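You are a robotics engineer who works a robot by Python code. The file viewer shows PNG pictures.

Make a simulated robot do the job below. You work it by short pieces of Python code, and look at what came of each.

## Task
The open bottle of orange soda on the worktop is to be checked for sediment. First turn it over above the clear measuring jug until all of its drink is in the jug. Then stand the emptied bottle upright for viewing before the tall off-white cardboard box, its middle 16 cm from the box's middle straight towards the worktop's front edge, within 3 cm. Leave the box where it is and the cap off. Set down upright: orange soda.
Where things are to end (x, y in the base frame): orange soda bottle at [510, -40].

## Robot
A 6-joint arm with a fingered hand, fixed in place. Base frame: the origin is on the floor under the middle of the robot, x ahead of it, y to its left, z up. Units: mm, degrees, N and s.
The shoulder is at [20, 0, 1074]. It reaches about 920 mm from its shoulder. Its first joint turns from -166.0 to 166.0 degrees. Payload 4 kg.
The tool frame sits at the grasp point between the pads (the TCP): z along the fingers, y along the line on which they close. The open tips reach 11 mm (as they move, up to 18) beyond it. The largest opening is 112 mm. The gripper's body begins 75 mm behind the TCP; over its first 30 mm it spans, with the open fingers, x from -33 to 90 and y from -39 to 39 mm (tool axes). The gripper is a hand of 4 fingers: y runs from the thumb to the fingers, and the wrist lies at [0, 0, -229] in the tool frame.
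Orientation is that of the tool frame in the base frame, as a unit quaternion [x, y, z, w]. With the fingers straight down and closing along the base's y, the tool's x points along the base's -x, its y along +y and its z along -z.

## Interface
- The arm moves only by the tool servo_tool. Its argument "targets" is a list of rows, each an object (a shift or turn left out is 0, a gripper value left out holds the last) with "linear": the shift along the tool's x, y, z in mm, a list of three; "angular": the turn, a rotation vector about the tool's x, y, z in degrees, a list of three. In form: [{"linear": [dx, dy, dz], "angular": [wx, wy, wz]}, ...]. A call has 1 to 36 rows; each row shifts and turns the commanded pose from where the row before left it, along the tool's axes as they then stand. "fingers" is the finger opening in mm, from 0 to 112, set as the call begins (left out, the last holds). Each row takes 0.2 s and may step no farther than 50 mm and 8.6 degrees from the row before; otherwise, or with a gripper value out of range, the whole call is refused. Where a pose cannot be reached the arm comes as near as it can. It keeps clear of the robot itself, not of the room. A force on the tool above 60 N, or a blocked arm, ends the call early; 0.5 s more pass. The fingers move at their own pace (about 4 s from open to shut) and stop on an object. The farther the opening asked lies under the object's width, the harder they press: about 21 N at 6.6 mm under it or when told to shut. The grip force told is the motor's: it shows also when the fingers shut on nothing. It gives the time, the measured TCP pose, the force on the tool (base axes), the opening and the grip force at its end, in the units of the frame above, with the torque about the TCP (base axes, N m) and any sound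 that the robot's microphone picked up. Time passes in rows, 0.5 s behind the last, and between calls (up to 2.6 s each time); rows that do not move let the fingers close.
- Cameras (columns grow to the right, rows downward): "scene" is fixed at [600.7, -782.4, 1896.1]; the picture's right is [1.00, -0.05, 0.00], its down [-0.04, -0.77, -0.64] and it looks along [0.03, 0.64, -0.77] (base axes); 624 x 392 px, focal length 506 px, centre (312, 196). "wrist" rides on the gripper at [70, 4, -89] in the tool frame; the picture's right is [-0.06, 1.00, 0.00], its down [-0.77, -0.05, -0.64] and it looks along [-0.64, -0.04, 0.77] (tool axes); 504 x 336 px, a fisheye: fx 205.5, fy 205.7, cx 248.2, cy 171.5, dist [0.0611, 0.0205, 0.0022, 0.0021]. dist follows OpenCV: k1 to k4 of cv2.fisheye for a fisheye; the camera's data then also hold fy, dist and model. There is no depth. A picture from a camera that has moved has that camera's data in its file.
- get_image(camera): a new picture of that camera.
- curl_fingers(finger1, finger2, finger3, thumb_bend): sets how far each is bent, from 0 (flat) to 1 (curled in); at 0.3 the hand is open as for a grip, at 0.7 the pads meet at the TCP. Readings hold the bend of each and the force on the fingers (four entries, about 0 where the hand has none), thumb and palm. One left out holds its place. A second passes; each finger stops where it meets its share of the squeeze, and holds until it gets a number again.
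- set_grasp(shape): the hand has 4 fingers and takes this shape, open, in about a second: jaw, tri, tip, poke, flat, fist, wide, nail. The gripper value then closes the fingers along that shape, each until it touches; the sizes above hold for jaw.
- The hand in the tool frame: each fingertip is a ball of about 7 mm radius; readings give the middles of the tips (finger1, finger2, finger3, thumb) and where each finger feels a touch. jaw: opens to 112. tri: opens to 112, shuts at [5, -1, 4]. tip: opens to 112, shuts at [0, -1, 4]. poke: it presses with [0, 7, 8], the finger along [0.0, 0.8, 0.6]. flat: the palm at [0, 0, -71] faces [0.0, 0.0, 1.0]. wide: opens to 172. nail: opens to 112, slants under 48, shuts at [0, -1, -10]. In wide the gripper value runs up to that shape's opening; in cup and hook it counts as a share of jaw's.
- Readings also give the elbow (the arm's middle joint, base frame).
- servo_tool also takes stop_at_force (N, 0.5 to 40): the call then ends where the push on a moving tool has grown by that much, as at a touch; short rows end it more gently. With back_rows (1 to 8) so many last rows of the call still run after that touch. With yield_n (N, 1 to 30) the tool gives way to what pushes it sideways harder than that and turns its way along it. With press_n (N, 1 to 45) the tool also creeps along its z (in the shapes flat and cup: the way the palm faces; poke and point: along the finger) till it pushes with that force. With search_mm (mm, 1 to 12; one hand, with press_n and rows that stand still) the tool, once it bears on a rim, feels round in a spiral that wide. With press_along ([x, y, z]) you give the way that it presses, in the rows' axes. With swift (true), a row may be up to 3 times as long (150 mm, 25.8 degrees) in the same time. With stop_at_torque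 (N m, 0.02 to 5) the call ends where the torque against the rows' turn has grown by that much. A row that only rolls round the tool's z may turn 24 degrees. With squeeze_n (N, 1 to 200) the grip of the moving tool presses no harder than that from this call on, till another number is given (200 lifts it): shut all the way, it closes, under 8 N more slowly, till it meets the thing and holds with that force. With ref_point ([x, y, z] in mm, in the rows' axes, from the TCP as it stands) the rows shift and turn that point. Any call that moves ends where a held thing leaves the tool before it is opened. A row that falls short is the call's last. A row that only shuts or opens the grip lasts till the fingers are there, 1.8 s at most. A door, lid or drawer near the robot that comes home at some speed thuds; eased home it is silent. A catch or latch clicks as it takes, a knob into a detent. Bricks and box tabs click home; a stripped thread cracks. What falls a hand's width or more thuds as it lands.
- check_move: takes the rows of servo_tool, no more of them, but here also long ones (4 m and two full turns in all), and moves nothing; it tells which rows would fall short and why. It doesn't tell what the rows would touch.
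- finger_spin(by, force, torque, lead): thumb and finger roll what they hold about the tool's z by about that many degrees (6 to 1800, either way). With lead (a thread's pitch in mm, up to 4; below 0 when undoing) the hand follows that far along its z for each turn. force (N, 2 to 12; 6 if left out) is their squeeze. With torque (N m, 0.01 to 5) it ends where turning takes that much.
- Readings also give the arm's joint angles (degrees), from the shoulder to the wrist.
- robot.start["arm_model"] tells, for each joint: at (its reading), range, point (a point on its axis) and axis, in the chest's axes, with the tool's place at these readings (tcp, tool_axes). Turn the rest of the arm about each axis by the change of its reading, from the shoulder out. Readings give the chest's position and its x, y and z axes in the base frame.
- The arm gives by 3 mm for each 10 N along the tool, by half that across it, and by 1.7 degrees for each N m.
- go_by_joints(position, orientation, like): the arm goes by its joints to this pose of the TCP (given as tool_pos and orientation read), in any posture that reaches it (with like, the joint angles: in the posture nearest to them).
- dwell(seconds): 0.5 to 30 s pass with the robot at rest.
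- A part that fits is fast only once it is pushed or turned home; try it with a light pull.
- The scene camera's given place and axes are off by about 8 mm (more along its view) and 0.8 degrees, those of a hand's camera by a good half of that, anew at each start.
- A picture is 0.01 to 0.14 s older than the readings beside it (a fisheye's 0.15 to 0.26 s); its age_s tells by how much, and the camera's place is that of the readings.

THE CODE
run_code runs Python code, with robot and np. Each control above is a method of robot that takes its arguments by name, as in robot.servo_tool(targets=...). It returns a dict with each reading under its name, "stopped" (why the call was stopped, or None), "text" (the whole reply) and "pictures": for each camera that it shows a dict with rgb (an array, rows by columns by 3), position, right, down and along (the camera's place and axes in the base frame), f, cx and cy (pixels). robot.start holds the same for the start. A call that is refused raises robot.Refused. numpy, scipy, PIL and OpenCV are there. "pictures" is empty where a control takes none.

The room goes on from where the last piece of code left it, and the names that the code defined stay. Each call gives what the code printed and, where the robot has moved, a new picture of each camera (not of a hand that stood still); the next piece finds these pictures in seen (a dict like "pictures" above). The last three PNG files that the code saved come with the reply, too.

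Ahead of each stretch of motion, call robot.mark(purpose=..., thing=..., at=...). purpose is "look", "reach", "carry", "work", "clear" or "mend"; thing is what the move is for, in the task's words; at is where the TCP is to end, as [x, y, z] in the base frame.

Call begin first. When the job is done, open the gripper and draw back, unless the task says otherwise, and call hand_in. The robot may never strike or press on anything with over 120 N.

Request:
begin()

```text
The code runs in /workdir/runs/start0.
time_s: 0.0
tool_pos: [325.4, 37.6, 1294.8]
orientation: [0.0, 1.0, -0.001, 0.0]
force: [-0.5, -0.4, 0.0]
ft_torque: [-0.01, 0.0, -0.03]
grip_width: 112.1
finger_force: 0.1
shape: jaw
bend: [0.3, 0.3, 0.3, 0.3]
finger forces: [0.0, 0.0, 0.0, 0.0, 0.0, 0.0]
fingertips: [[18.5, 61.7, 6.0], [-0.3, 62.4, 5.1], [-20.2, 62.3, 5.2], [0.1, -63.8, 3.6]]
joint angles: [-6.9, -4.1, 0.0, 89.9, -0.7, 94.2, -82.4]
elbow: [28.1, -0.0, 1466.0]
chest position: [0.5, 0.5, 1073.4]
chest axes: [[1.0, 0.0004, 0.0], [-0.0004, 1.0, 0.0], [0.0, 0.0, 1.0]]
at 0 s; pictures: scene, wrist
```

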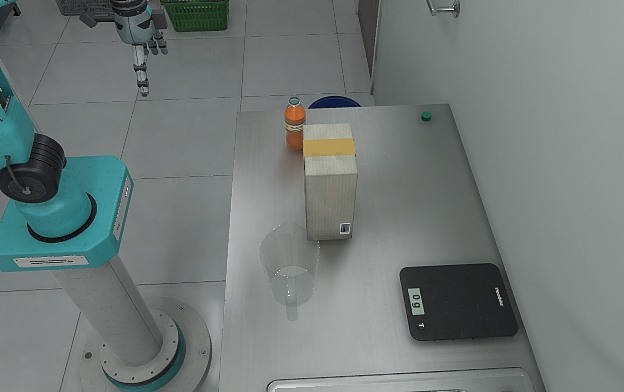

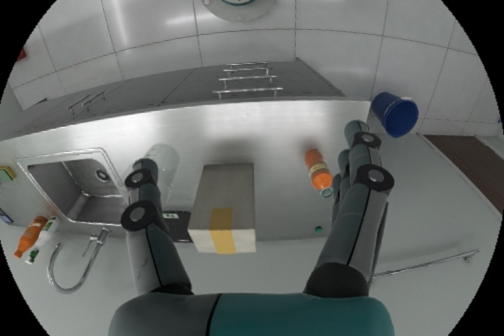

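```python
from PIL import Image
s=robot.start
for k,v in s.items():
    if k!='pictures': print(k, v)
for c,p in s['pictures'].items():
    print(c,{k:v for k,v in p.items() if k!='rgb'})
sc=s['pictures']['scene']['rgb']; wr=s['pictures']['wrist']['rgb']
Image.fromarray(sc).crop((220,70,420,340)).resize((800,1080),Image.LANCZOS).save('a.png')
Image.fromarray(wr).resize((1512,1008),Image.LANCZOS).save('b.png')
```

```text
stopped None
text time_s: 0.0
tool_pos: [325.4, 37.6, 1294.8]
orientation: [0.0, 1.0, -0.001, 0.0]
force: [-0.5, -0.4, 0.0]
ft_torque: [-0.01, 0.0, -0.03]
grip_width: 112.1
finger_force: 0.1
shape: jaw
bend: [0.3, 0.3, 0.3, 0.3]
finger forces: [0.0, 0.0, 0.0, 0.0, 0.0, 0.0]
fingertips: [[18.5, 61.7, 6.0], [-0.3, 62.4, 5.1], [-20.2, 62.3, 5.2], [0.1, -63.8, 3.6]]
joint angles: [-6.9, -4.1, 0.0, 89.9, -0.7, 94.2, -82.4]
elbow: [28.1, -0.0, 1466.0]
chest position: [0.5, 0.5, 1073.4]
chest axes: [[1.0, 0.0004, 0.0], [-0.0004, 1.0, 0.0], [0.0, 0.0, 1.0]]
time_s 0.0
tool_pos [325.4, 37.6, 1294.8]
orientation [0.0, 1.0, -0.001, 0.0]
force [-0.5, -0.4, 0.0]
ft_torque [-0.01, 0.0, -0.03]
grip_width 112.1
finger_force 0.1
shape jaw
bend [0.3, 0.3, 0.3, 0.3]
finger forces [0.0, 0.0, 0.0, 0.0, 0.0, 0.0]
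fingertips [[18.5, 61.7, 6.0], [-0.3, 62.4, 5.1], [-20.2, 62.3, 5.2], [0.1, -63.8, 3.6]]
joint angles [-6.9, -4.1, 0.0, 89.9, -0.7, 94.2, -82.4]
elbow [28.1, -0.0, 1466.0]
chest position [0.5, 0.5, 1073.4]
chest axes [[1.0, 0.0004, 0.0], [-0.0004, 1.0, 0.0], [0.0, 0.0, 1.0]]
arm_model {'at': [-6.94, -4.13, 0.0, 89.92, -0.66, 94.21, -82.42], 'range': [[-164.0, 164.0], [-84.0, 118.0], [0.0, 0.0], [2.0, 147.0], [-84.0, 84.0], [-115.0, 115.0], [-172.0, 172.0]], 'point': [[20.0, 0.0, -164.7], [20.0, 0.0, 0.0], [11.7, -1.0, 116.2], [29.1, 1.1, 390.1], [248.1, 27.8, 443.8], [324.8, 38.0, 449.5], [324.8, 37.9, 379.5]], 'axis': [[0.0, 0.0, -1.0], [-0.1208, 0.9927, 0.0], [0.0, 0.0, 0.0], [-0.1208, 0.9927, 0.0], [0.0729, 0.0089, -0.9973], [-0.1321, 0.9912, -0.0008], [0.0002, -0.0008, -1.0]], 'slides': [False, False, False, False, False, False, False], 'tcp': [324.9, 37.8, 220.7], 'tool_axes': [[-1.0, -0.0002, -0.0002], [-0.0002, 1.0, -0.0008], [0.0002, -0.0008, -1.0]]}
scene {'position': array([ 600.7, -782.4, 1896.1]), 'right': array([ 0.9988, -0.0494,  0.    ]), 'down': array([-0.0381, -0.7707, -0.6361]), 'along': array([ 0.0314,  0.6353, -0.7716]), 'f': 506.2, 'cx': 312.0, 'cy': 196.0, 'age_s': 0.084}
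wrist {'position': array([ 255.4,   42.7, 1384.6]), 'right': array([ 6.39e-02,  9.98e-01, -9.00e-04]), 'down': array([ 0.765 , -0.0483,  0.6422]), 'along': array([ 0.6409, -0.0417, -0.7665]), 'f': 205.5, 'cx': 248.2, 'cy': 171.5, 'fy': 205.7, 'dist': array([0.0611, 0.0205, 0.0022, 0.0021]), 'model': 'fisheye', 'age_s': 0.227}
at 0 s; pictures: a.png, b.png
```

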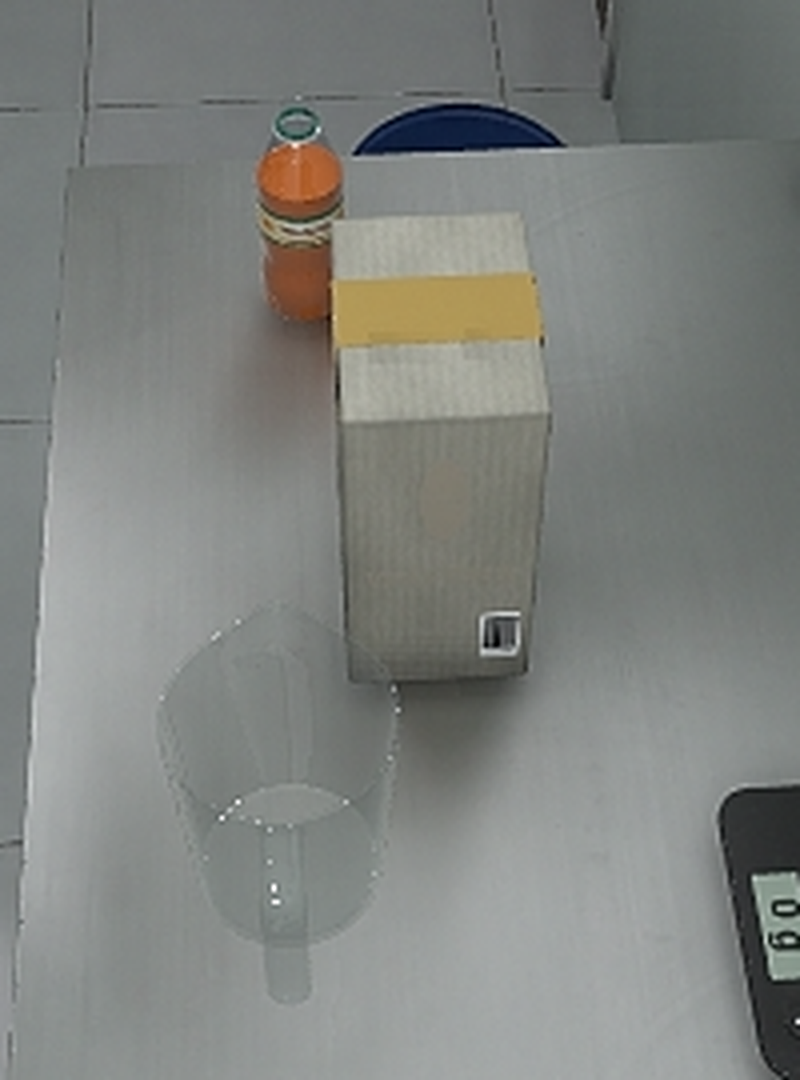

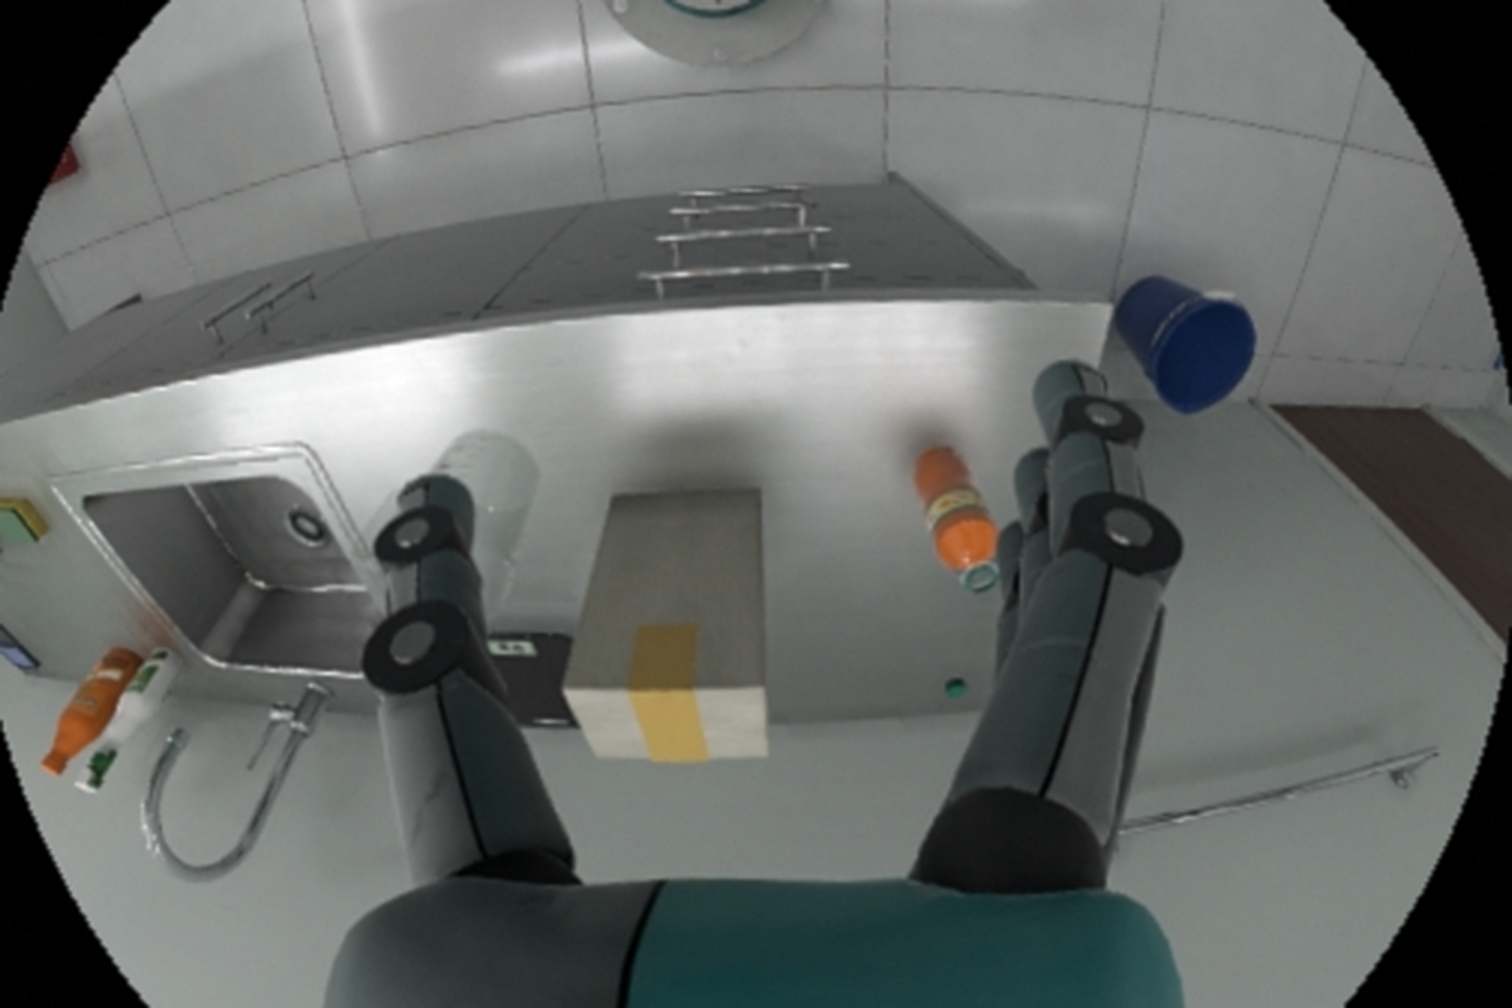

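```python
import cv2
from scipy.spatial.transform import Rotation as Rot
np.set_printoptions(precision=1,suppress=True,linewidth=160)
def ray(p,u,v):
    if p.get('model')=='fisheye':
        x=(u-p['cx'])/p['f']; y=(v-p['cy'])/p['fy']; td=np.hypot(x,y); t=td; k=p['dist']
        for _ in range(30):
            f=t*(1+k[0]*t**2+k[1]*t**4+k[2]*t**6+k[3]*t**8)-td
            t-=f/(1+3*k[0]*t**2+5*k[1]*t**4+7*k[2]*t**6+9*k[3]*t**8)
        d=np.array([np.sin(t)*x/td,np.sin(t)*y/td,np.cos(t)])
    else:
        d=np.array([(u-p['cx'])/p['f'],(v-p['cy'])/p['f'],1.])
    w=d[0]*np.array(p['right'])+d[1]*np.array(p['down'])+d[2]*np.array(p['along'])
    return np.array(p['position'],float),w/np.linalg.norm(w)
def proj(p,X):
    X=np.atleast_2d(X)-np.array(p['position'])
    x=X@p['right'];y=X@p['down'];z=X@p['along']
    if p.get('model')=='fisheye':
        r=np.hypot(x,y);t=np.arctan2(r,z);k=p['dist']
        td=t*(1+k[0]*t**2+k[1]*t**4+k[2]*t**6+k[3]*t**8)
        return np.stack([p['cx']+p['f']*td*x/r,p['cy']+p['fy']*td*y/r],1)
    return np.stack([p['cx']+p['f']*x/z,p['cy']+p['f']*y/z],1)
def tri(*rays):
    A=np.zeros((3,3));b=np.zeros(3)
    for o,d in rays:
        M=np.eye(3)-np.outer(d,d);A+=M;b+=M@o
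    X=np.linalg.solve(A,b)
    return X,[round(float(np.linalg.norm(np.cross(X-o,d))),1) for o,d in rays]
def onz(p,u,v,z):
    o,d=ray(p,u,v); return o+d*(z-o[2])/d[2]
S0=s['pictures']['scene'];W0=s['pictures']['wrist']
A=lambda x,y:(220+x/4,70+y/4)
B=lambda x,y:(x/3,y/3)
pairs={'mouth':((298,123),(980,577)),'cap':None,
'box top near-left(y-,x-)':((342,421),(564,688)),
'box top (y+,x-)':((333,221),(767,686)),
'box top (y+,x+)':((521,213),(768,754)),
'box top (y-,x+)':((550,412),(594,756)),
'box bottom (y-,x-)':((350,681),(611,495)),
'table corner':((68,168),(1113,303))}
for k,v in pairs.items():
    if v: print(k,tri(ray(S0,*A(*v[0])),ray(W0,*B(*v[1]))))
print('cap',tri(ray(S0,426.5,116.5),ray(W0,*B(956,687))))
def crop(p,box,sc,name,stretch=False):
    im=Image.fromarray(p['rgb'] if isinstance(p,dict) else p).crop(box)
    if stretch:
        a=np.array(im).astype(float);lo,hi=np.percentile(a,[1,99.5]);im=Image.fromarray(np.clip((a-lo)/(hi-lo)*255,0,255).astype('uint8'))
    im.resize((im.width*sc,im.height*sc),Image.BICUBIC).save(name)
# average several pictures for less grain
def avg(cam,n=8):
    ps=[robot.get_image(camera=cam)['pictures'][cam] for _ in range(n)]
    p=dict(ps[-1]);p['rgb']=np.mean([q['rgb'].astype(float) for q in ps],0).round().astype('uint8');return p
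S1=avg('scene',6);W1=avg('wrist',6)
crop(S1,(245,210,335,330),9,'a.png',True)
crop(S1,(275,88,320,158),14,'b.png')
crop(W1,(110,130,200,230),10,'c.png',True)
```

```text
mouth (array([ 603.9,  208.5, 1064. ]), [5.0, 5.0])
box top near-left(y-,x-) (array([ 618.8, -109.6, 1140.3]), [3.7, 3.7])
box top (y+,x-) (array([ 620.6,   37. , 1140. ]), [3.4, 3.4])
box top (y+,x+) (array([ 722.9,   35.1, 1140.7]), [5.1, 5.1])
box top (y-,x+) (array([ 722.2, -112. , 1141.7]), [5.3, 5.3])
box bottom (y-,x-) (array([ 620.3, -110.8,  913.6]), [4.2, 4.2])
table corner (array([436.3, 352. , 911.9]), [3.3, 3.3])
cap (array([980.6, 294.1, 919. ]), [5.2, 5.2])
at 0 s; pictures: a.png, b.png, c.png
```

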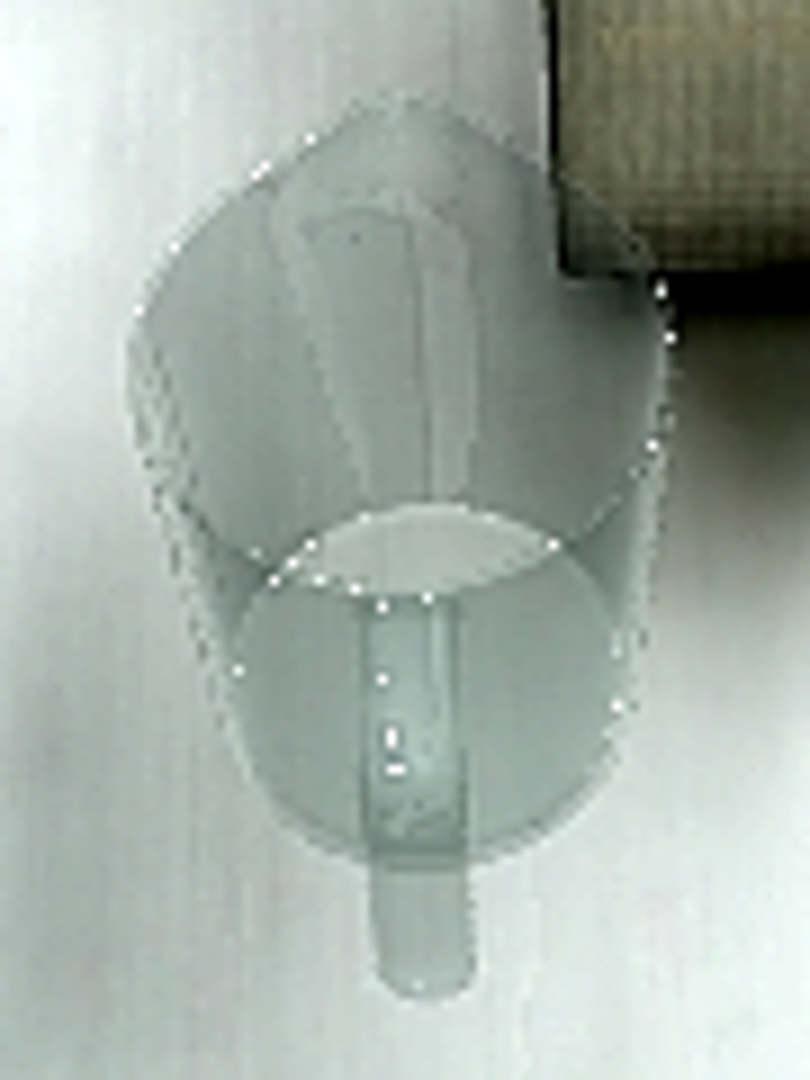

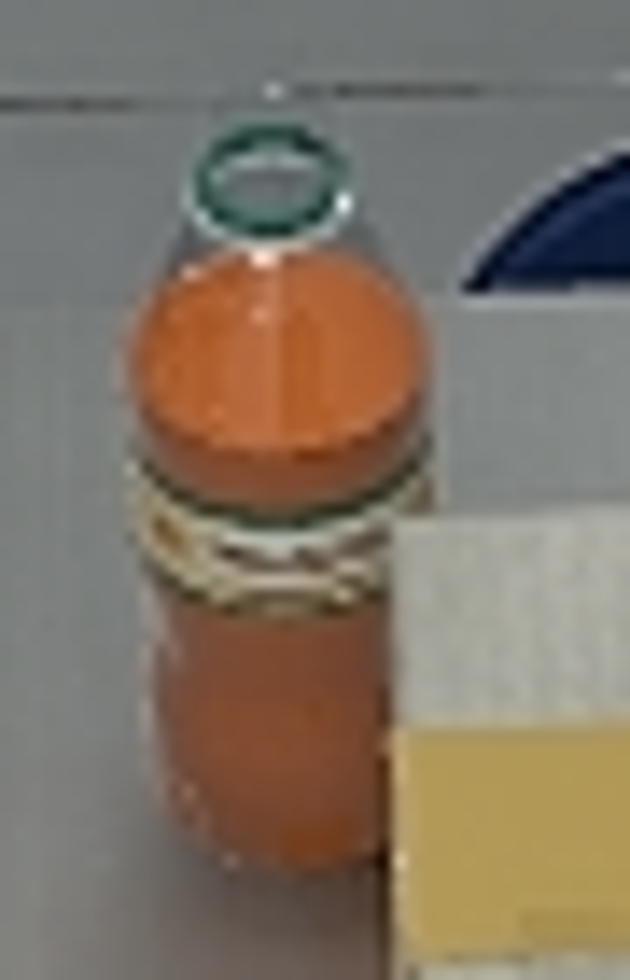

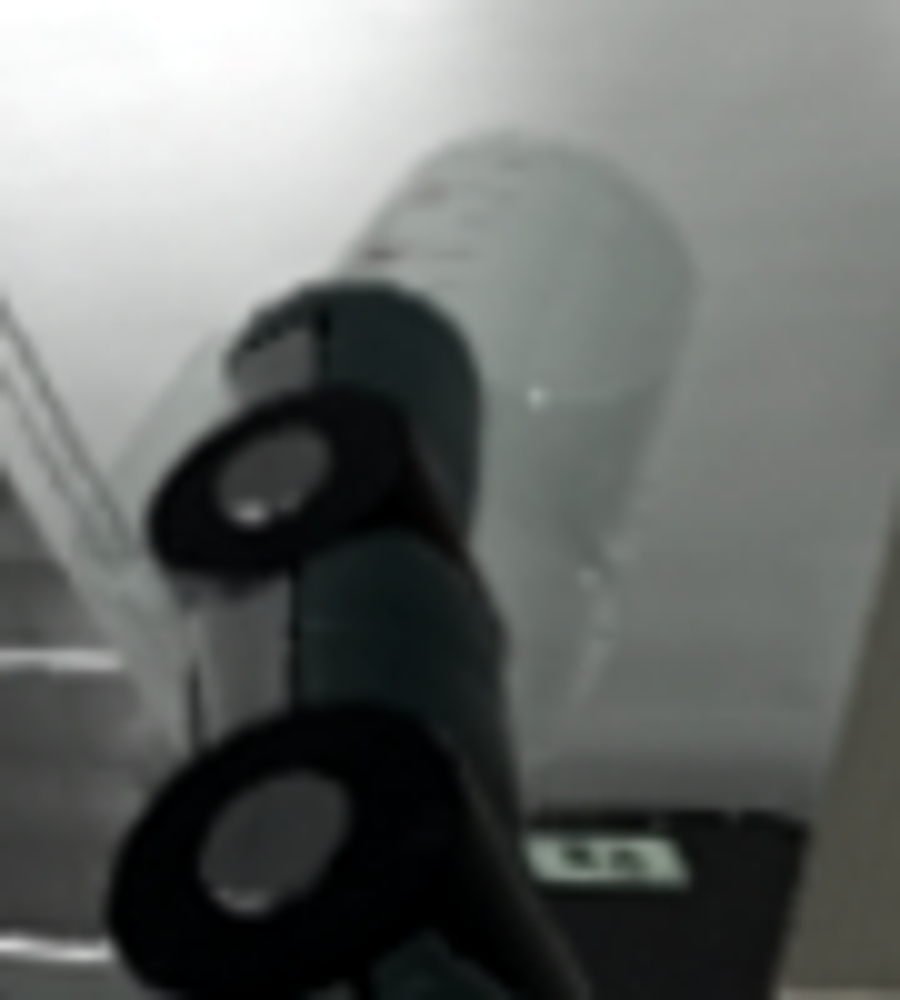

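```python
J=lambda x,y:(245+x/9,210+y/9)
for z in (910,914):
    print([onz(S0,*J(*q),z) for q in [(228,680),(628,680),(428,503),(428,865)]])
for z in (1040,1050,1060,1070,1080):
    print(z,[onz(S0,*J(*q),z) for q in [(130,365),(668,355),(405,597),(400,92)]])
Bt=lambda x,y:(275+x/14,88+y/14)
print('bottle', [onz(S0,*Bt(*q),1010) for q in [(128,355),(430,350)]], [onz(S0,*Bt(*q),1060) for q in [(195,182),(345,178)]], onz(S0,*Bt(295,872),912))
tips=np.array(s['fingertips']);R0=Rot.from_quat(s['orientation']);T=R0.apply(tips)+s['tool_pos']
print(T,proj(S0,T),proj(W0,T))
print(proj(S0,[[0,0,0],[20,0,0],[20,0,909]]),proj(W0,[[0,0,0],[20,0,0]]))
im=np.array(Image.fromarray(S1['rgb']).crop((70,0,190,110)).resize((960,880),Image.BICUBIC))
for q in proj(S0,T): cv2.circle(im,(int((q[0]-70)*8),int(q[1]*8)),4,(255,0,0),-1)
Image.fromarray(im).save('a.png')
crop(S1,(0,0,624,392),2,'b.png')
```

```text
[array([ 536.5, -221.4,  910. ]), array([ 634.3, -226.2,  910. ]), array([ 586.7, -173.4,  910. ]), array([ 584.2, -273.6,  910. ])]
[array([ 536.8, -223.6,  914. ]), array([ 634.2, -228.5,  914. ]), array([ 586.7, -175.8,  914. ]), array([ 584.2, -275.6,  914. ])]
1040 [array([ 522.8, -214.5, 1040. ]), array([ 643.2, -217.7, 1040. ]), array([ 583., -277., 1040.]), array([ 584.8, -141.3, 1040. ])]
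1050 [array([ 523.8, -221.1, 1050. ]), array([ 642.7, -224.3, 1050. ]), array([ 583.2, -282.9, 1050. ]), array([ 585. , -148.8, 1050. ])]
1060 [array([ 524.7, -227.7, 1060. ]), array([ 642.2, -230.9, 1060. ]), array([ 583.4, -288.8, 1060. ]), array([ 585.1, -156.3, 1060. ])]
1070 [array([ 525.6, -234.4, 1070. ]), array([ 641.7, -237.5, 1070. ]), array([ 583.6, -294.7, 1070. ]), array([ 585.3, -163.8, 1070. ])]
1080 [array([ 526.5, -241. , 1080. ]), array([ 641.2, -244.1, 1080. ]), array([ 583.8, -300.6, 1080. ]), array([ 585.5, -171.2, 1080. ])]
bottle [array([ 577.7,  231.2, 1010. ]), array([ 634.2,  229.8, 1010. ])] [array([ 591.8,  220.3, 1060. ]), array([ 618.9,  220.1, 1060. ])] [605.4 191.1 912. ]
[[ 306.9   99.3 1288.7]
 [ 325.7  100.  1289.6]
 [ 345.6   99.9 1289.5]
 [ 325.3  -26.2 1291.3]] [[144.7  56. ]
 [154.   55.2]
 [164.   54.9]
 [143.5  94.8]] [[356.  126.5]
 [350.5 154.9]
 [343.1 179.3]
 [145.  166.5]]
[[145.5 359.2]
 [150.7 359. ]
 [ 59.5 215.2]] [[238.  -19.9]
 [238.3 -16.4]]
at 0 s; pictures: a.png, b.png
```

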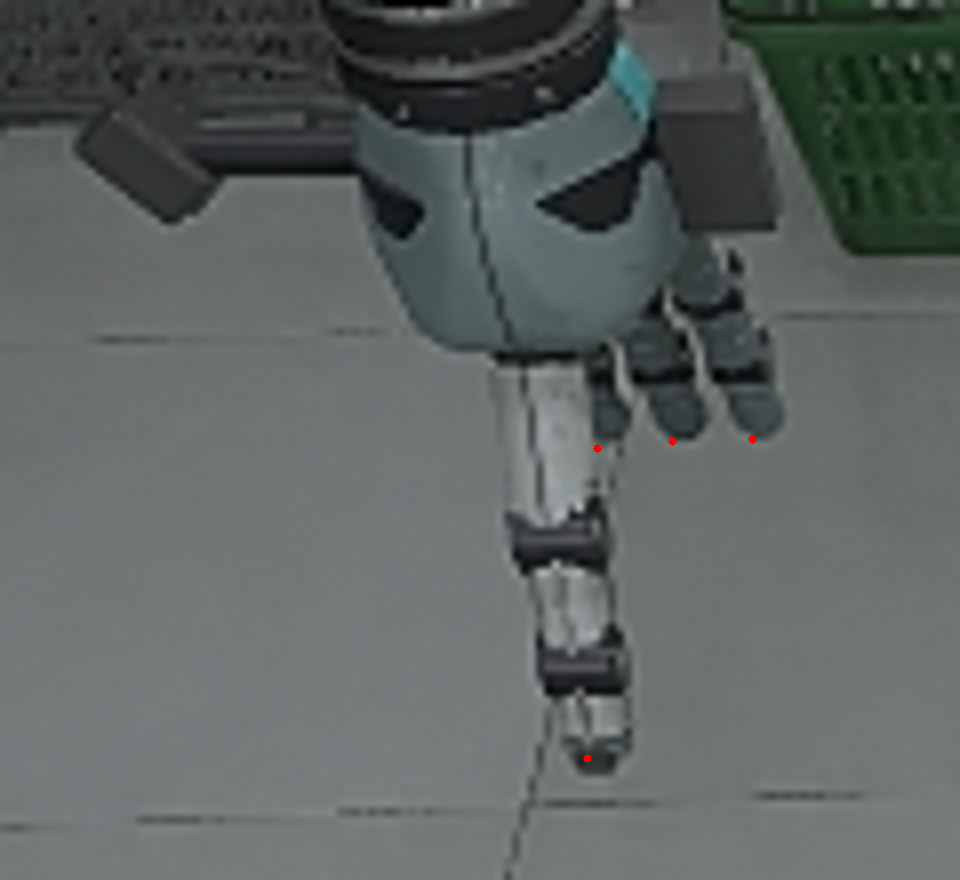

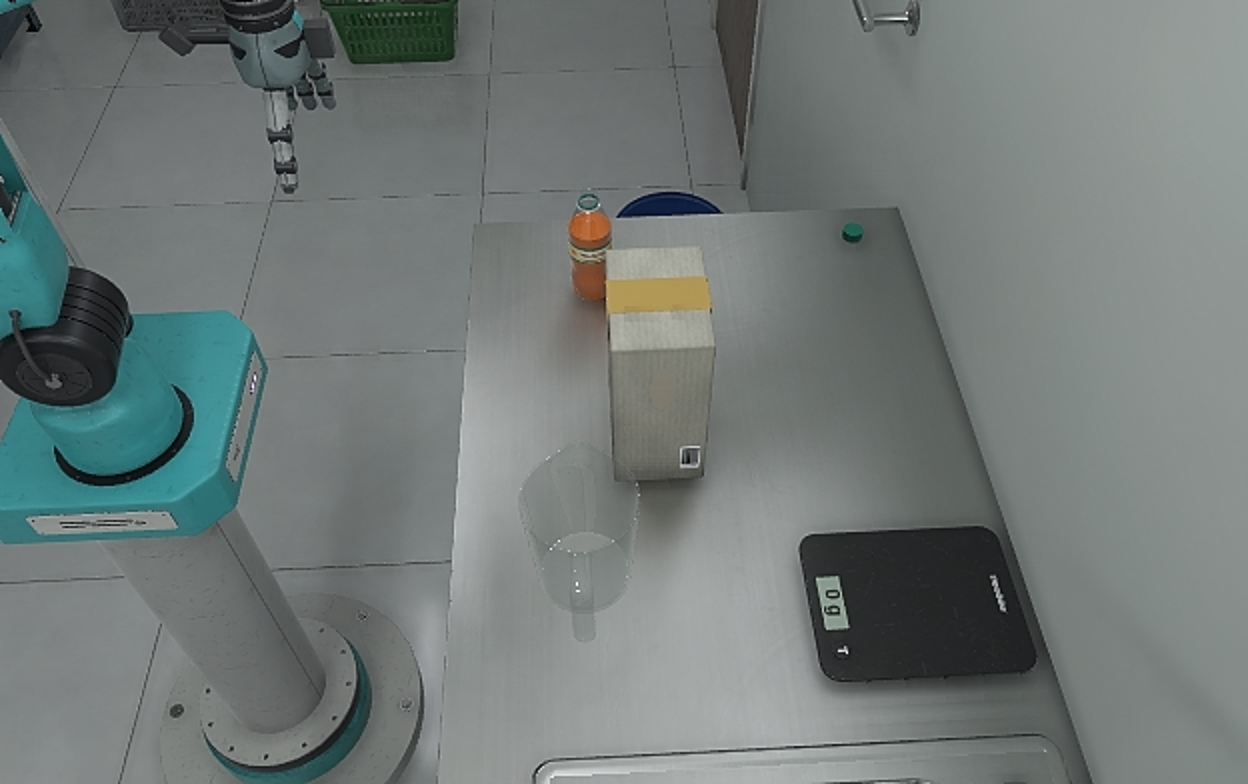

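```python
from scipy.optimize import least_squares
am=s['arm_model'];chest=np.array(s['chest position'])
def fk(q,full=False):
    R=np.eye(3);t=np.zeros(3);pts=[]
    for i in range(7):
        ax=np.array(am['axis'][i]);p=np.array(am['point'][i]);pts.append(R@p+t+chest)
        if np.linalg.norm(ax)<.5: continue
        Ri=Rot.from_rotvec(ax/np.linalg.norm(ax)*np.radians(q[i]-am['at'][i])).as_matrix()
        t=t+R@(p-Ri@p);R=R@Ri
    P=R@np.array(am['tcp'])+t+chest;Rt=Rot.from_matrix(R@np.array(am['tool_axes']).T)
    return (P,Rt,pts) if full else (P,Rt)
idx=[0,1,3,4,5,6]
def ik(P,R,q0):
    def f(x):
        q=np.zeros(7);q[idx]=x;p,r=fk(q)
        return np.r_[p-P,np.degrees((r*R.inv()).as_rotvec())*5,0.01*(x-np.array(q0)[idx])]
    r=least_squares(f,np.array(q0,float)[idx]);q=np.zeros(7);q[idx]=r.x;return q,np.linalg.norm(r.fun[:6])
Rh=Rot.from_matrix(np.array([[0,0,1],[0,-1,0],[1,0,0]]).T) # x up, z ahead
def ori(az,pitch,roll): return Rot.from_euler('z',az,degrees=True)*Rot.from_euler('y',pitch,degrees=True)*Rh*Rot.from_euler('z',roll,degrees=True)
azim=lambda P:np.degrees(np.arctan2(P[1],P[0]-20.5))
for name,P in [('pre',(510,178,985)),('grasp',(610,214,975)),('mid',(535,-40,1130)),('place',(518,-40,975))]:
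    for p in (0,10,15,20,30):
        q,e=ik(np.array(P),ori(azim(P),p,0),[0,30,0,120,0,-60,90]);print(name,p,q,round(e,2),fk(q,True)[2][5])
for p in (0,-10,-15):
    P=(590,-228,1180);q,e=ik(np.array(P),ori(azim(P),p,-175),[0,30,0,120,0,-60,-85]);print('inv',p,q,round(e,2))
# bottle model overlay
def circ(c,r,z,n=60):
    a=np.linspace(0,2*np.pi,n);return np.c_[c[0]+r*np.cos(a),c[1]+r*np.sin(a),np.full(n,z)]
def overlay(p,box,sc,curves,name,stretch=False):
    im=Image.fromarray(p['rgb']).crop(box)
    if stretch:
        a=np.array(im).astype(float);lo,hi=np.percentile(a,[1,99.5]);im=Image.fromarray(np.clip((a-lo)/(hi-lo)*255,0,255).astype('uint8'))
    im=np.array(im.resize((im.width*sc,im.height*sc),Image.BICUBIC))
    for c in curves:
        u=((proj(p,c)-box[:2])*sc).round().astype(np.int32);cv2.polylines(im,[u],False,(0,0,255),1,cv2.LINE_AA)
    Image.fromarray(im).save(name)
crop(W1,(295,140,345,205),16,'a.png')
```

```text
pre 0 [ -19.9   51.3    0.   142.3    0.2 -103.6   90.2] 0.0 [295.   99.9 985.1]
pre 10 [-20.   43.7   0.  143.3   0.4 -87.   90.4] 0.0 [ 298.2  101.1 1024.8]
pre 15 [-20.4  39.9   0.  143.    1.9 -77.9  91.9] 0.01 [ 302.3  102.6 1044.3]
pre 20 [-19.8  36.4   0.  142.1  -0.6 -68.5  89.4] 0.0 [ 307.9  104.6 1063.3]
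pre 30 [-19.9  30.6   0.  138.7  -0.2 -49.3  89.8] 0.0 [ 323.8  110.4 1099.5]
grasp 0 [-20.   53.9   0.  121.3   0.6 -85.2  90.6] 0.0 [394.9 136.  975.1]
grasp 10 [-19.8  48.    0.  122.2  -0.4 -70.2  89.6] 0.0 [ 398.2  137.2 1014.8]
grasp 15 [-19.9  45.3   0.  121.8  -0.2 -62.1  89.8] 0.0 [ 402.3  138.7 1034.3]
grasp 20 [-19.9  42.9   0.  120.8  -0.1 -53.8  89.9] 0.0 [ 407.9  140.7 1053.3]
grasp 30 [-19.9  39.2   0.  117.3  -0.1 -36.5  89.9] 0.0 [ 423.8  146.5 1089.5]
mid 0 [  4.1  23.    0.  144.6   1.7 -77.6  91.6] 0.0 [ 306.9  -22.2 1130.1]
mid 10 [  4.6  16.2   0.  142.   -0.3 -58.2  89.7] 0.0 [ 310.4  -22.5 1169.8]
mid 15 [  4.6  13.5   0.  140.   -0.2 -48.5  89.8] 0.0 [ 314.7  -22.8 1189.3]
mid 20 [  4.6  11.3   0.  137.4  -0.2 -38.8  89.9] 0.0 [ 320.7  -23.3 1208.3]
mid 30 [  4.5   8.7   0.  131.3  -0.1 -20.1  89.9] 0.0 [ 337.5  -24.6 1244.5]
place 0 [   4.6   54.     0.   145.6    0.2 -109.5   90.1] 0.0 [289.9 -21.6 975.1]
place 10 [  4.6  45.9   0.  147.    0.3 -92.9  90.3] 0.0 [ 293.4  -21.9 1014.8]
place 15 [  4.5  41.8   0.  146.9   0.6 -83.7  90.6] 0.0 [ 297.7  -22.2 1034.3]
place 20 [  5.9  38.    0.  146.1  -4.3 -74.1  85.4] 0.03 [ 303.7  -22.7 1053.3]
place 30 [  4.7  31.3   0.  142.9  -0.2 -54.3  89.8] 0.0 [ 320.5  -24.1 1089.5]
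inv 0 [ 21.9  23.8   0.  123.6  -0.2 -57.4 -85.2] 0.0
inv -10 [ 22.1  29.2   0.  124.7  -0.9 -73.8 -85.8] 0.0
inv -15 [ 21.6  32.2   0.  124.4   1.6 -81.5 -83.5] 0.0
at 0 s; pictures: a.png
```

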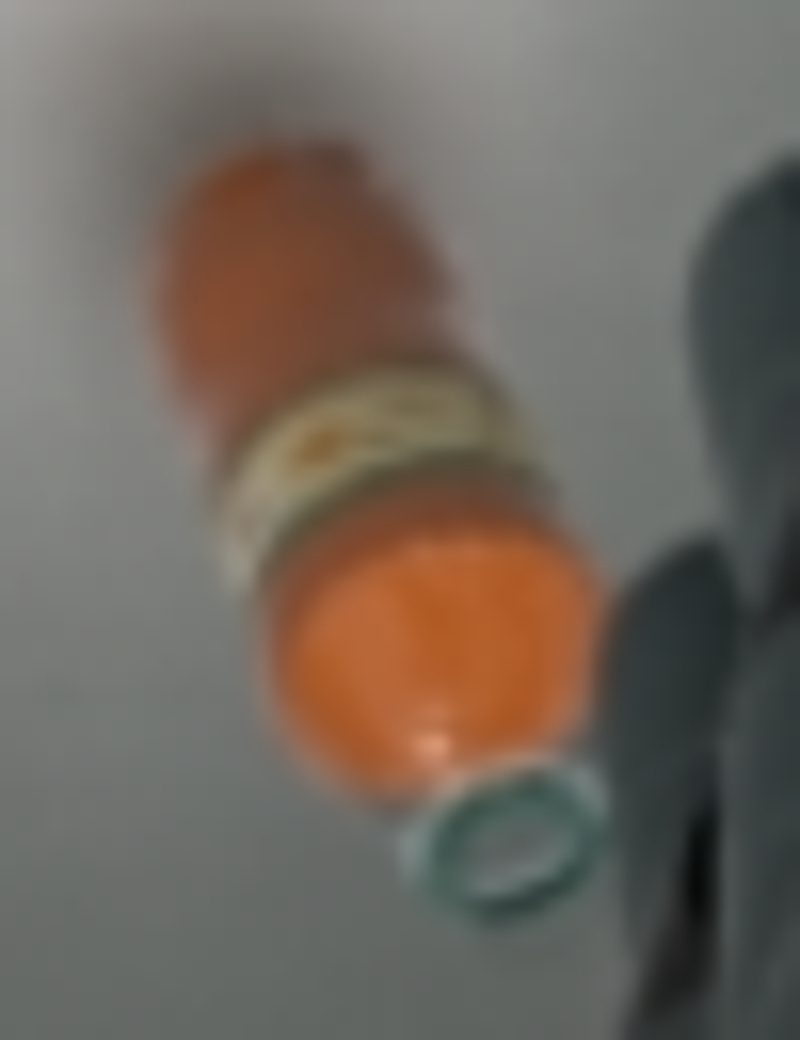

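```python
cmdP=np.array(s['tool_pos'],float);cmdR=Rot.from_quat(s['orientation'])
def rows_of(poses,P=None,R=None):
    P=cmdP if P is None else P;R=cmdR if R is None else R;out=[]
    for p,r in poses:
        out.append({'linear':[float(x) for x in R.inv().apply(p-P)],'angular':[float(x) for x in np.degrees((R.inv()*r).as_rotvec())]});P,R=p,r
    return out
def stats(rows): return len(rows),max(np.linalg.norm(r['linear']) for r in rows),max(np.linalg.norm(r['angular']) for r in rows)
def pose(az,r,z,pitch,roll):
    return np.array([20.5+r*np.cos(np.radians(az)),r*np.sin(np.radians(az)),z]),ori(az,pitch,roll)
def ease(n,a=0.25):
    t=(np.arange(n)+.5)/n;v=np.minimum(1,np.minimum(t,1-t)/a);v=np.sin(v*np.pi/2);return np.cumsum(v)/v.sum()
def run(poses,**kw):
    global cmdP,cmdR,last
    last=robot.servo_tool(targets=rows_of(poses),**kw)
    cmdP,cmdR=poses[-1]
    print(last['text']);print('stopped',last['stopped'],'err',np.array(last['tool_pos'])-cmdP,np.degrees((Rot.from_quat(last['orientation'])*cmdR.inv()).as_rotvec()))
    return last
a0=np.array([azim(cmdP),np.hypot(cmdP[0]-20.5,cmdP[1]),cmdP[2],90,-180+azim(cmdP)])
print(np.degrees((pose(*a0)[1]*cmdR.inv()).as_rotvec()))
a1=np.array([azim((604,211)),540,997,15,0])
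path=[pose(*(a0+(a1-a0)*t)) for t in ease(30,.2)]
rows=rows_of(path);print(stats(rows))
q=np.array(s['joint angles'])
for p in path[::3]+path[-1:]:
    q,e=ik(*p,q);print(p[0],q,round(e,2))
print(robot.check_move(targets=rows)['text'])
keys=[pose(*(a0+(a1-a0)*t)) for t in np.linspace(0,1,9)[1:]]+[pose(20,632,972,15,0),pose(15,570,1060,15,0),pose(0,520,1120,15,0),pose(-15,540,1150,15,0),pose(-25,600,1150,15,-30),pose(-31,625,1100,10,-70),pose(-31,625,1110,5,-100),pose(-27,630,1160,0,-140),pose(-22,640,1180,0,-178),pose(-22,600,1180,5,-90),pose(-15,520,1120,15,0),pose(-4.7,503,1050,15,0),pose(-4.7,503,972,15,0)]
print(robot.check_move(targets=rows_of(keys))['text'])
```

```text
[ 0.1 -0.  -0. ]
(30, np.float64(15.366246041013195), np.float64(7.147241365829213))
[ 326.5   38.1 1293.3] [ -7.   -4.2   0.   90.2  -0.   93.7 -82.2] 0.0
[ 341.9   45.1 1272.6] [ -7.9  -5.4   0.   95.5  -0.1  84.3 -70.1] 0.0
[ 366.8   57.6 1238.7] [ -9.3  -6.8   0.  104.4  -0.1  68.3 -50.4] 0.0
[ 391.9   71.9 1203.9] [-10.9  -7.1   0.  113.4  -0.1  50.8 -30.2] 0.0
[ 416.4   87.4 1169.1] [-12.4  -5.7   0.  122.   -0.1  32.1 -10. ] 0.0
[ 440.4  104.4 1134.3] [-13.9  -2.2   0.  129.8  -0.1  12.   10.2] 0.0
[ 463.8  122.6 1099.5] [-15.4   4.3   0.  136.2  -0.1  -9.7  30.4] 0.0
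[ 486.4  142.1 1064.7] [-16.9  13.8   0.  140.5  -0.1 -32.3  50.6] 0.0
[ 508.3  162.8 1029.9] [-18.3  25.8   0.  141.8  -0.2 -54.3  70.6] 0.0
[ 524.8  179.8 1003. ] [-19.4  35.9   0.  140.2  -0.7 -69.6  85.8] 0.01
[528.3 183.6 997. ] [-19.5  38.1   0.  139.5  -1.2 -72.6  88.8] 0.0
every row is in reach
fingertips at the last pose, as now bent (base frame): [[558.0, 129.0, 1014.0], [553.0, 127.0, 996.0], [549.0, 126.0, 978.0], [509.0, 245.0, 997.0]]
would fall short: row 1, 2, 3, 4, 5, 6, 7, 8, 9, 10, 11, 12, 13, 14, 15, 16, 17, 18, 19, 20, 21 (row 1: the arm can't take that pose from this posture; short by 36.0 mm and 17.0 degrees; another posture of the arm reaches the last pose)
fingertips at the last pose, as now bent (base frame): [[526.0, -103.0, 989.0], [521.0, -103.0, 971.0], [517.0, -102.0, 953.0], [530.0, 23.0, 972.0]]
at 0 s; pictures: scene, wrist
```

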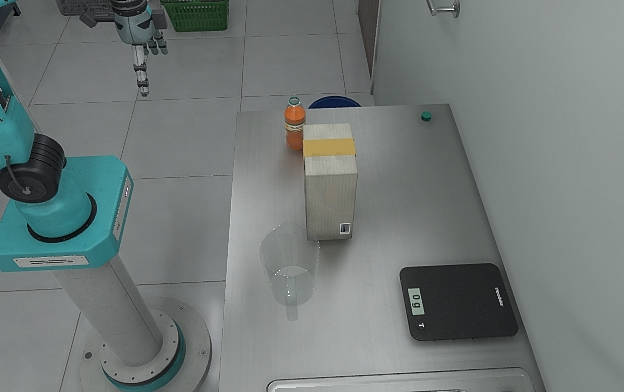

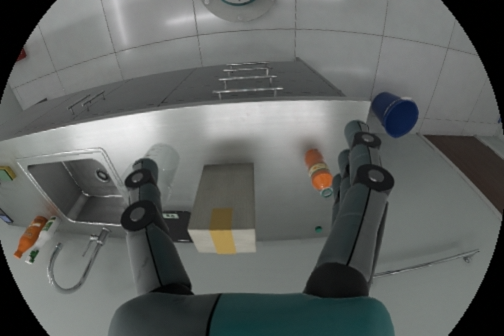

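```python
PIT=18
a1=np.array([azim((604,211)),540,1000,PIT,0])
q0=np.array(s['joint angles']);q1,e=ik(*pose(*a1),[-20,36,0,139,0,-68,90]);print(q1,e)
for t in np.linspace(0,1,11):
    P,R=fk(q0+(q1-q0)*t);print(P,R.apply([0,0,1])*100,(R.apply(tips)+P)[[0,2,3]].ravel())
```

```text
[-19.7  35.6   0.  138.9  -0.4 -66.6  89.5] 0.00023489937595216458
[ 325.6   38.2 1294. ] [   0.    -0.1 -100. ] [ 307.1   99.9 1288.   345.8  100.4 1288.8  325.5  -25.6 1290.5]
[ 385.3   54.4 1247.6] [ 12.4   2.  -99.2] [ 385.1  118.9 1242.8  422.1  108.8 1248.   368.3   -6.8 1240.6]
[ 436.5   71.9 1202.5] [ 24.4   4.6 -96.9] [ 454.   134.1 1203.7  486.1  114.  1211.7  404.9   18.2 1188.3]
[ 478.8   90.  1159.9] [ 36.    7.6 -93. ] [ 511.4  144.9 1170.6  536.1  116.2 1178.7  436.5   48.3 1136.2]
[ 512.   108.  1120.8] [ 46.9  10.9 -87.6] [ 555.4  150.8 1142.5  571.4  115.9 1147.7  463.8   82.2 1087.7]
[ 535.9  125.3 1086. ] [ 57.   14.5 -80.9] [ 585.2  152.2 1118.1  592.5  114.2 1117.4  486.9  117.8 1045.7]
[ 550.8  141.3 1056.3] [ 66.   18.1 -72.9] [ 601.2  149.7 1095.9  600.8  112.  1087.2  505.2  153.  1013.1]
[ 556.8  155.5 1032.5] [ 73.9  21.9 -63.7] [ 604.6  144.7 1074.7  598.3  110.8 1057.   517.7  185.5  991.8]
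[ 554.6  167.5 1015. ] [ 80.5  25.6 -53.6] [ 597.3  138.5 1054.   587.2  111.9 1027.7  523.2  212.9  982.7]
[ 544.9  177.  1004.1] [ 85.7  29.1 -42.6] [ 581.7  132.9 1034.   570.   116.3 1001.   520.8  233.2  985.6]
[ 528.3  183.6 1000. ] [ 89.4  32.3 -30.9] [ 560.   129.5 1015.7  548.3  124.6  979.2  509.9  244.8  999. ]
at 0 s; pictures: none, as the robot has not moved
```

```python
path=[pose(*(a0+(a1-a0)*t)) for t in ease(28,.2)]
rows=rows_of(path);print(stats(rows))
c=robot.check_move(targets=rows)['text'];print(c)
if c.startswith('every'):
    robot.mark(purpose='reach',thing='orange soda bottle',at=[float(x) for x in path[-1][0]])
    run(path)
```

```text
(28, np.float64(16.375079110639675), np.float64(7.596859702387715))
every row is in reach
fingertips at the last pose, as now bent (base frame): [[559.0, 130.0, 1017.0], [553.0, 128.0, 999.0], [548.0, 126.0, 981.0], [509.0, 245.0, 1000.0]]
time_s: 5.9
tool_pos: [528.7, 183.0, 1000.4]
orientation: [0.798, 0.139, 0.578, -0.102]
force: [-0.9, 0.7, 0.5]
ft_torque: [0.0, 0.02, 0.0]
grip_width: 112.1
finger_force: 0.1
shape: jaw
bend: [0.3, 0.3, 0.3, 0.3]
finger forces: [0.0, 0.0, 0.1, 0.0, 0.0, 0.0]
fingertips: [[18.5, 61.7, 6.0], [-0.3, 62.4, 5.1], [-20.2, 62.3, 5.2], [0.1, -63.8, 3.6]]
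joint angles: [-19.7, 35.7, 0.0, 138.9, -0.6, -66.5, 89.5]
elbow: [261.9, 83.0, 1368.2]
joints allow a turn about the tool's z of: [80.0, -260.0]
chest position: [0.5, 0.5, 1073.4]
chest axes: [[1.0, 0.0, 0.0], [0.0, 1.0, 0.0], [0.0, 0.0, 1.0]]
stopped None err [ 0.4 -0.6  0.4] [ 0.1  0.2 -0. ]
at 6 s; pictures: scene, wrist
```

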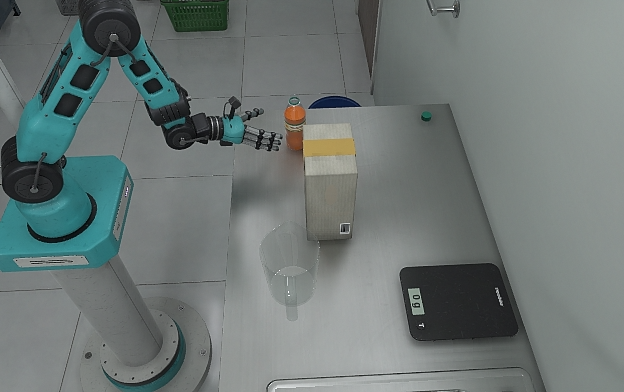

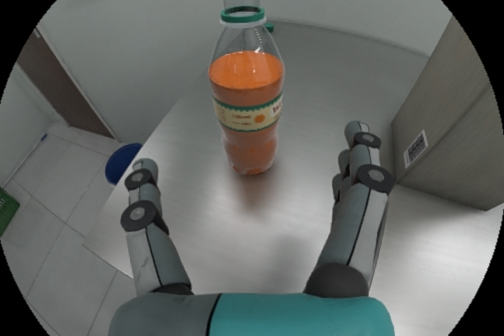

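```python
S2=avg('scene',5);W2=avg('wrist',5);r2=last
print({k:v for k,v in W2.items() if k!='rgb'})
crop(W2,(180,0,320,190),6,'a.png')
crop(W2,(0,0,504,336),3,'b.png')
crop(S2,(210,85,320,165),10,'c.png')
```

```text
{'position': array([ 470.5,  156.8, 1096.1]), 'right': array([ 0.3, -0.9, -0.1]), 'down': array([-0.8, -0.2, -0.5]), 'along': array([ 0.5,  0.2, -0.8]), 'f': 205.5, 'cx': 248.2, 'cy': 171.5, 'fy': 205.7, 'dist': array([0.1, 0. , 0. , 0. ]), 'model': 'fisheye', 'age_s': 0.206}
at 6 s; pictures: a.png, b.png, c.png
```

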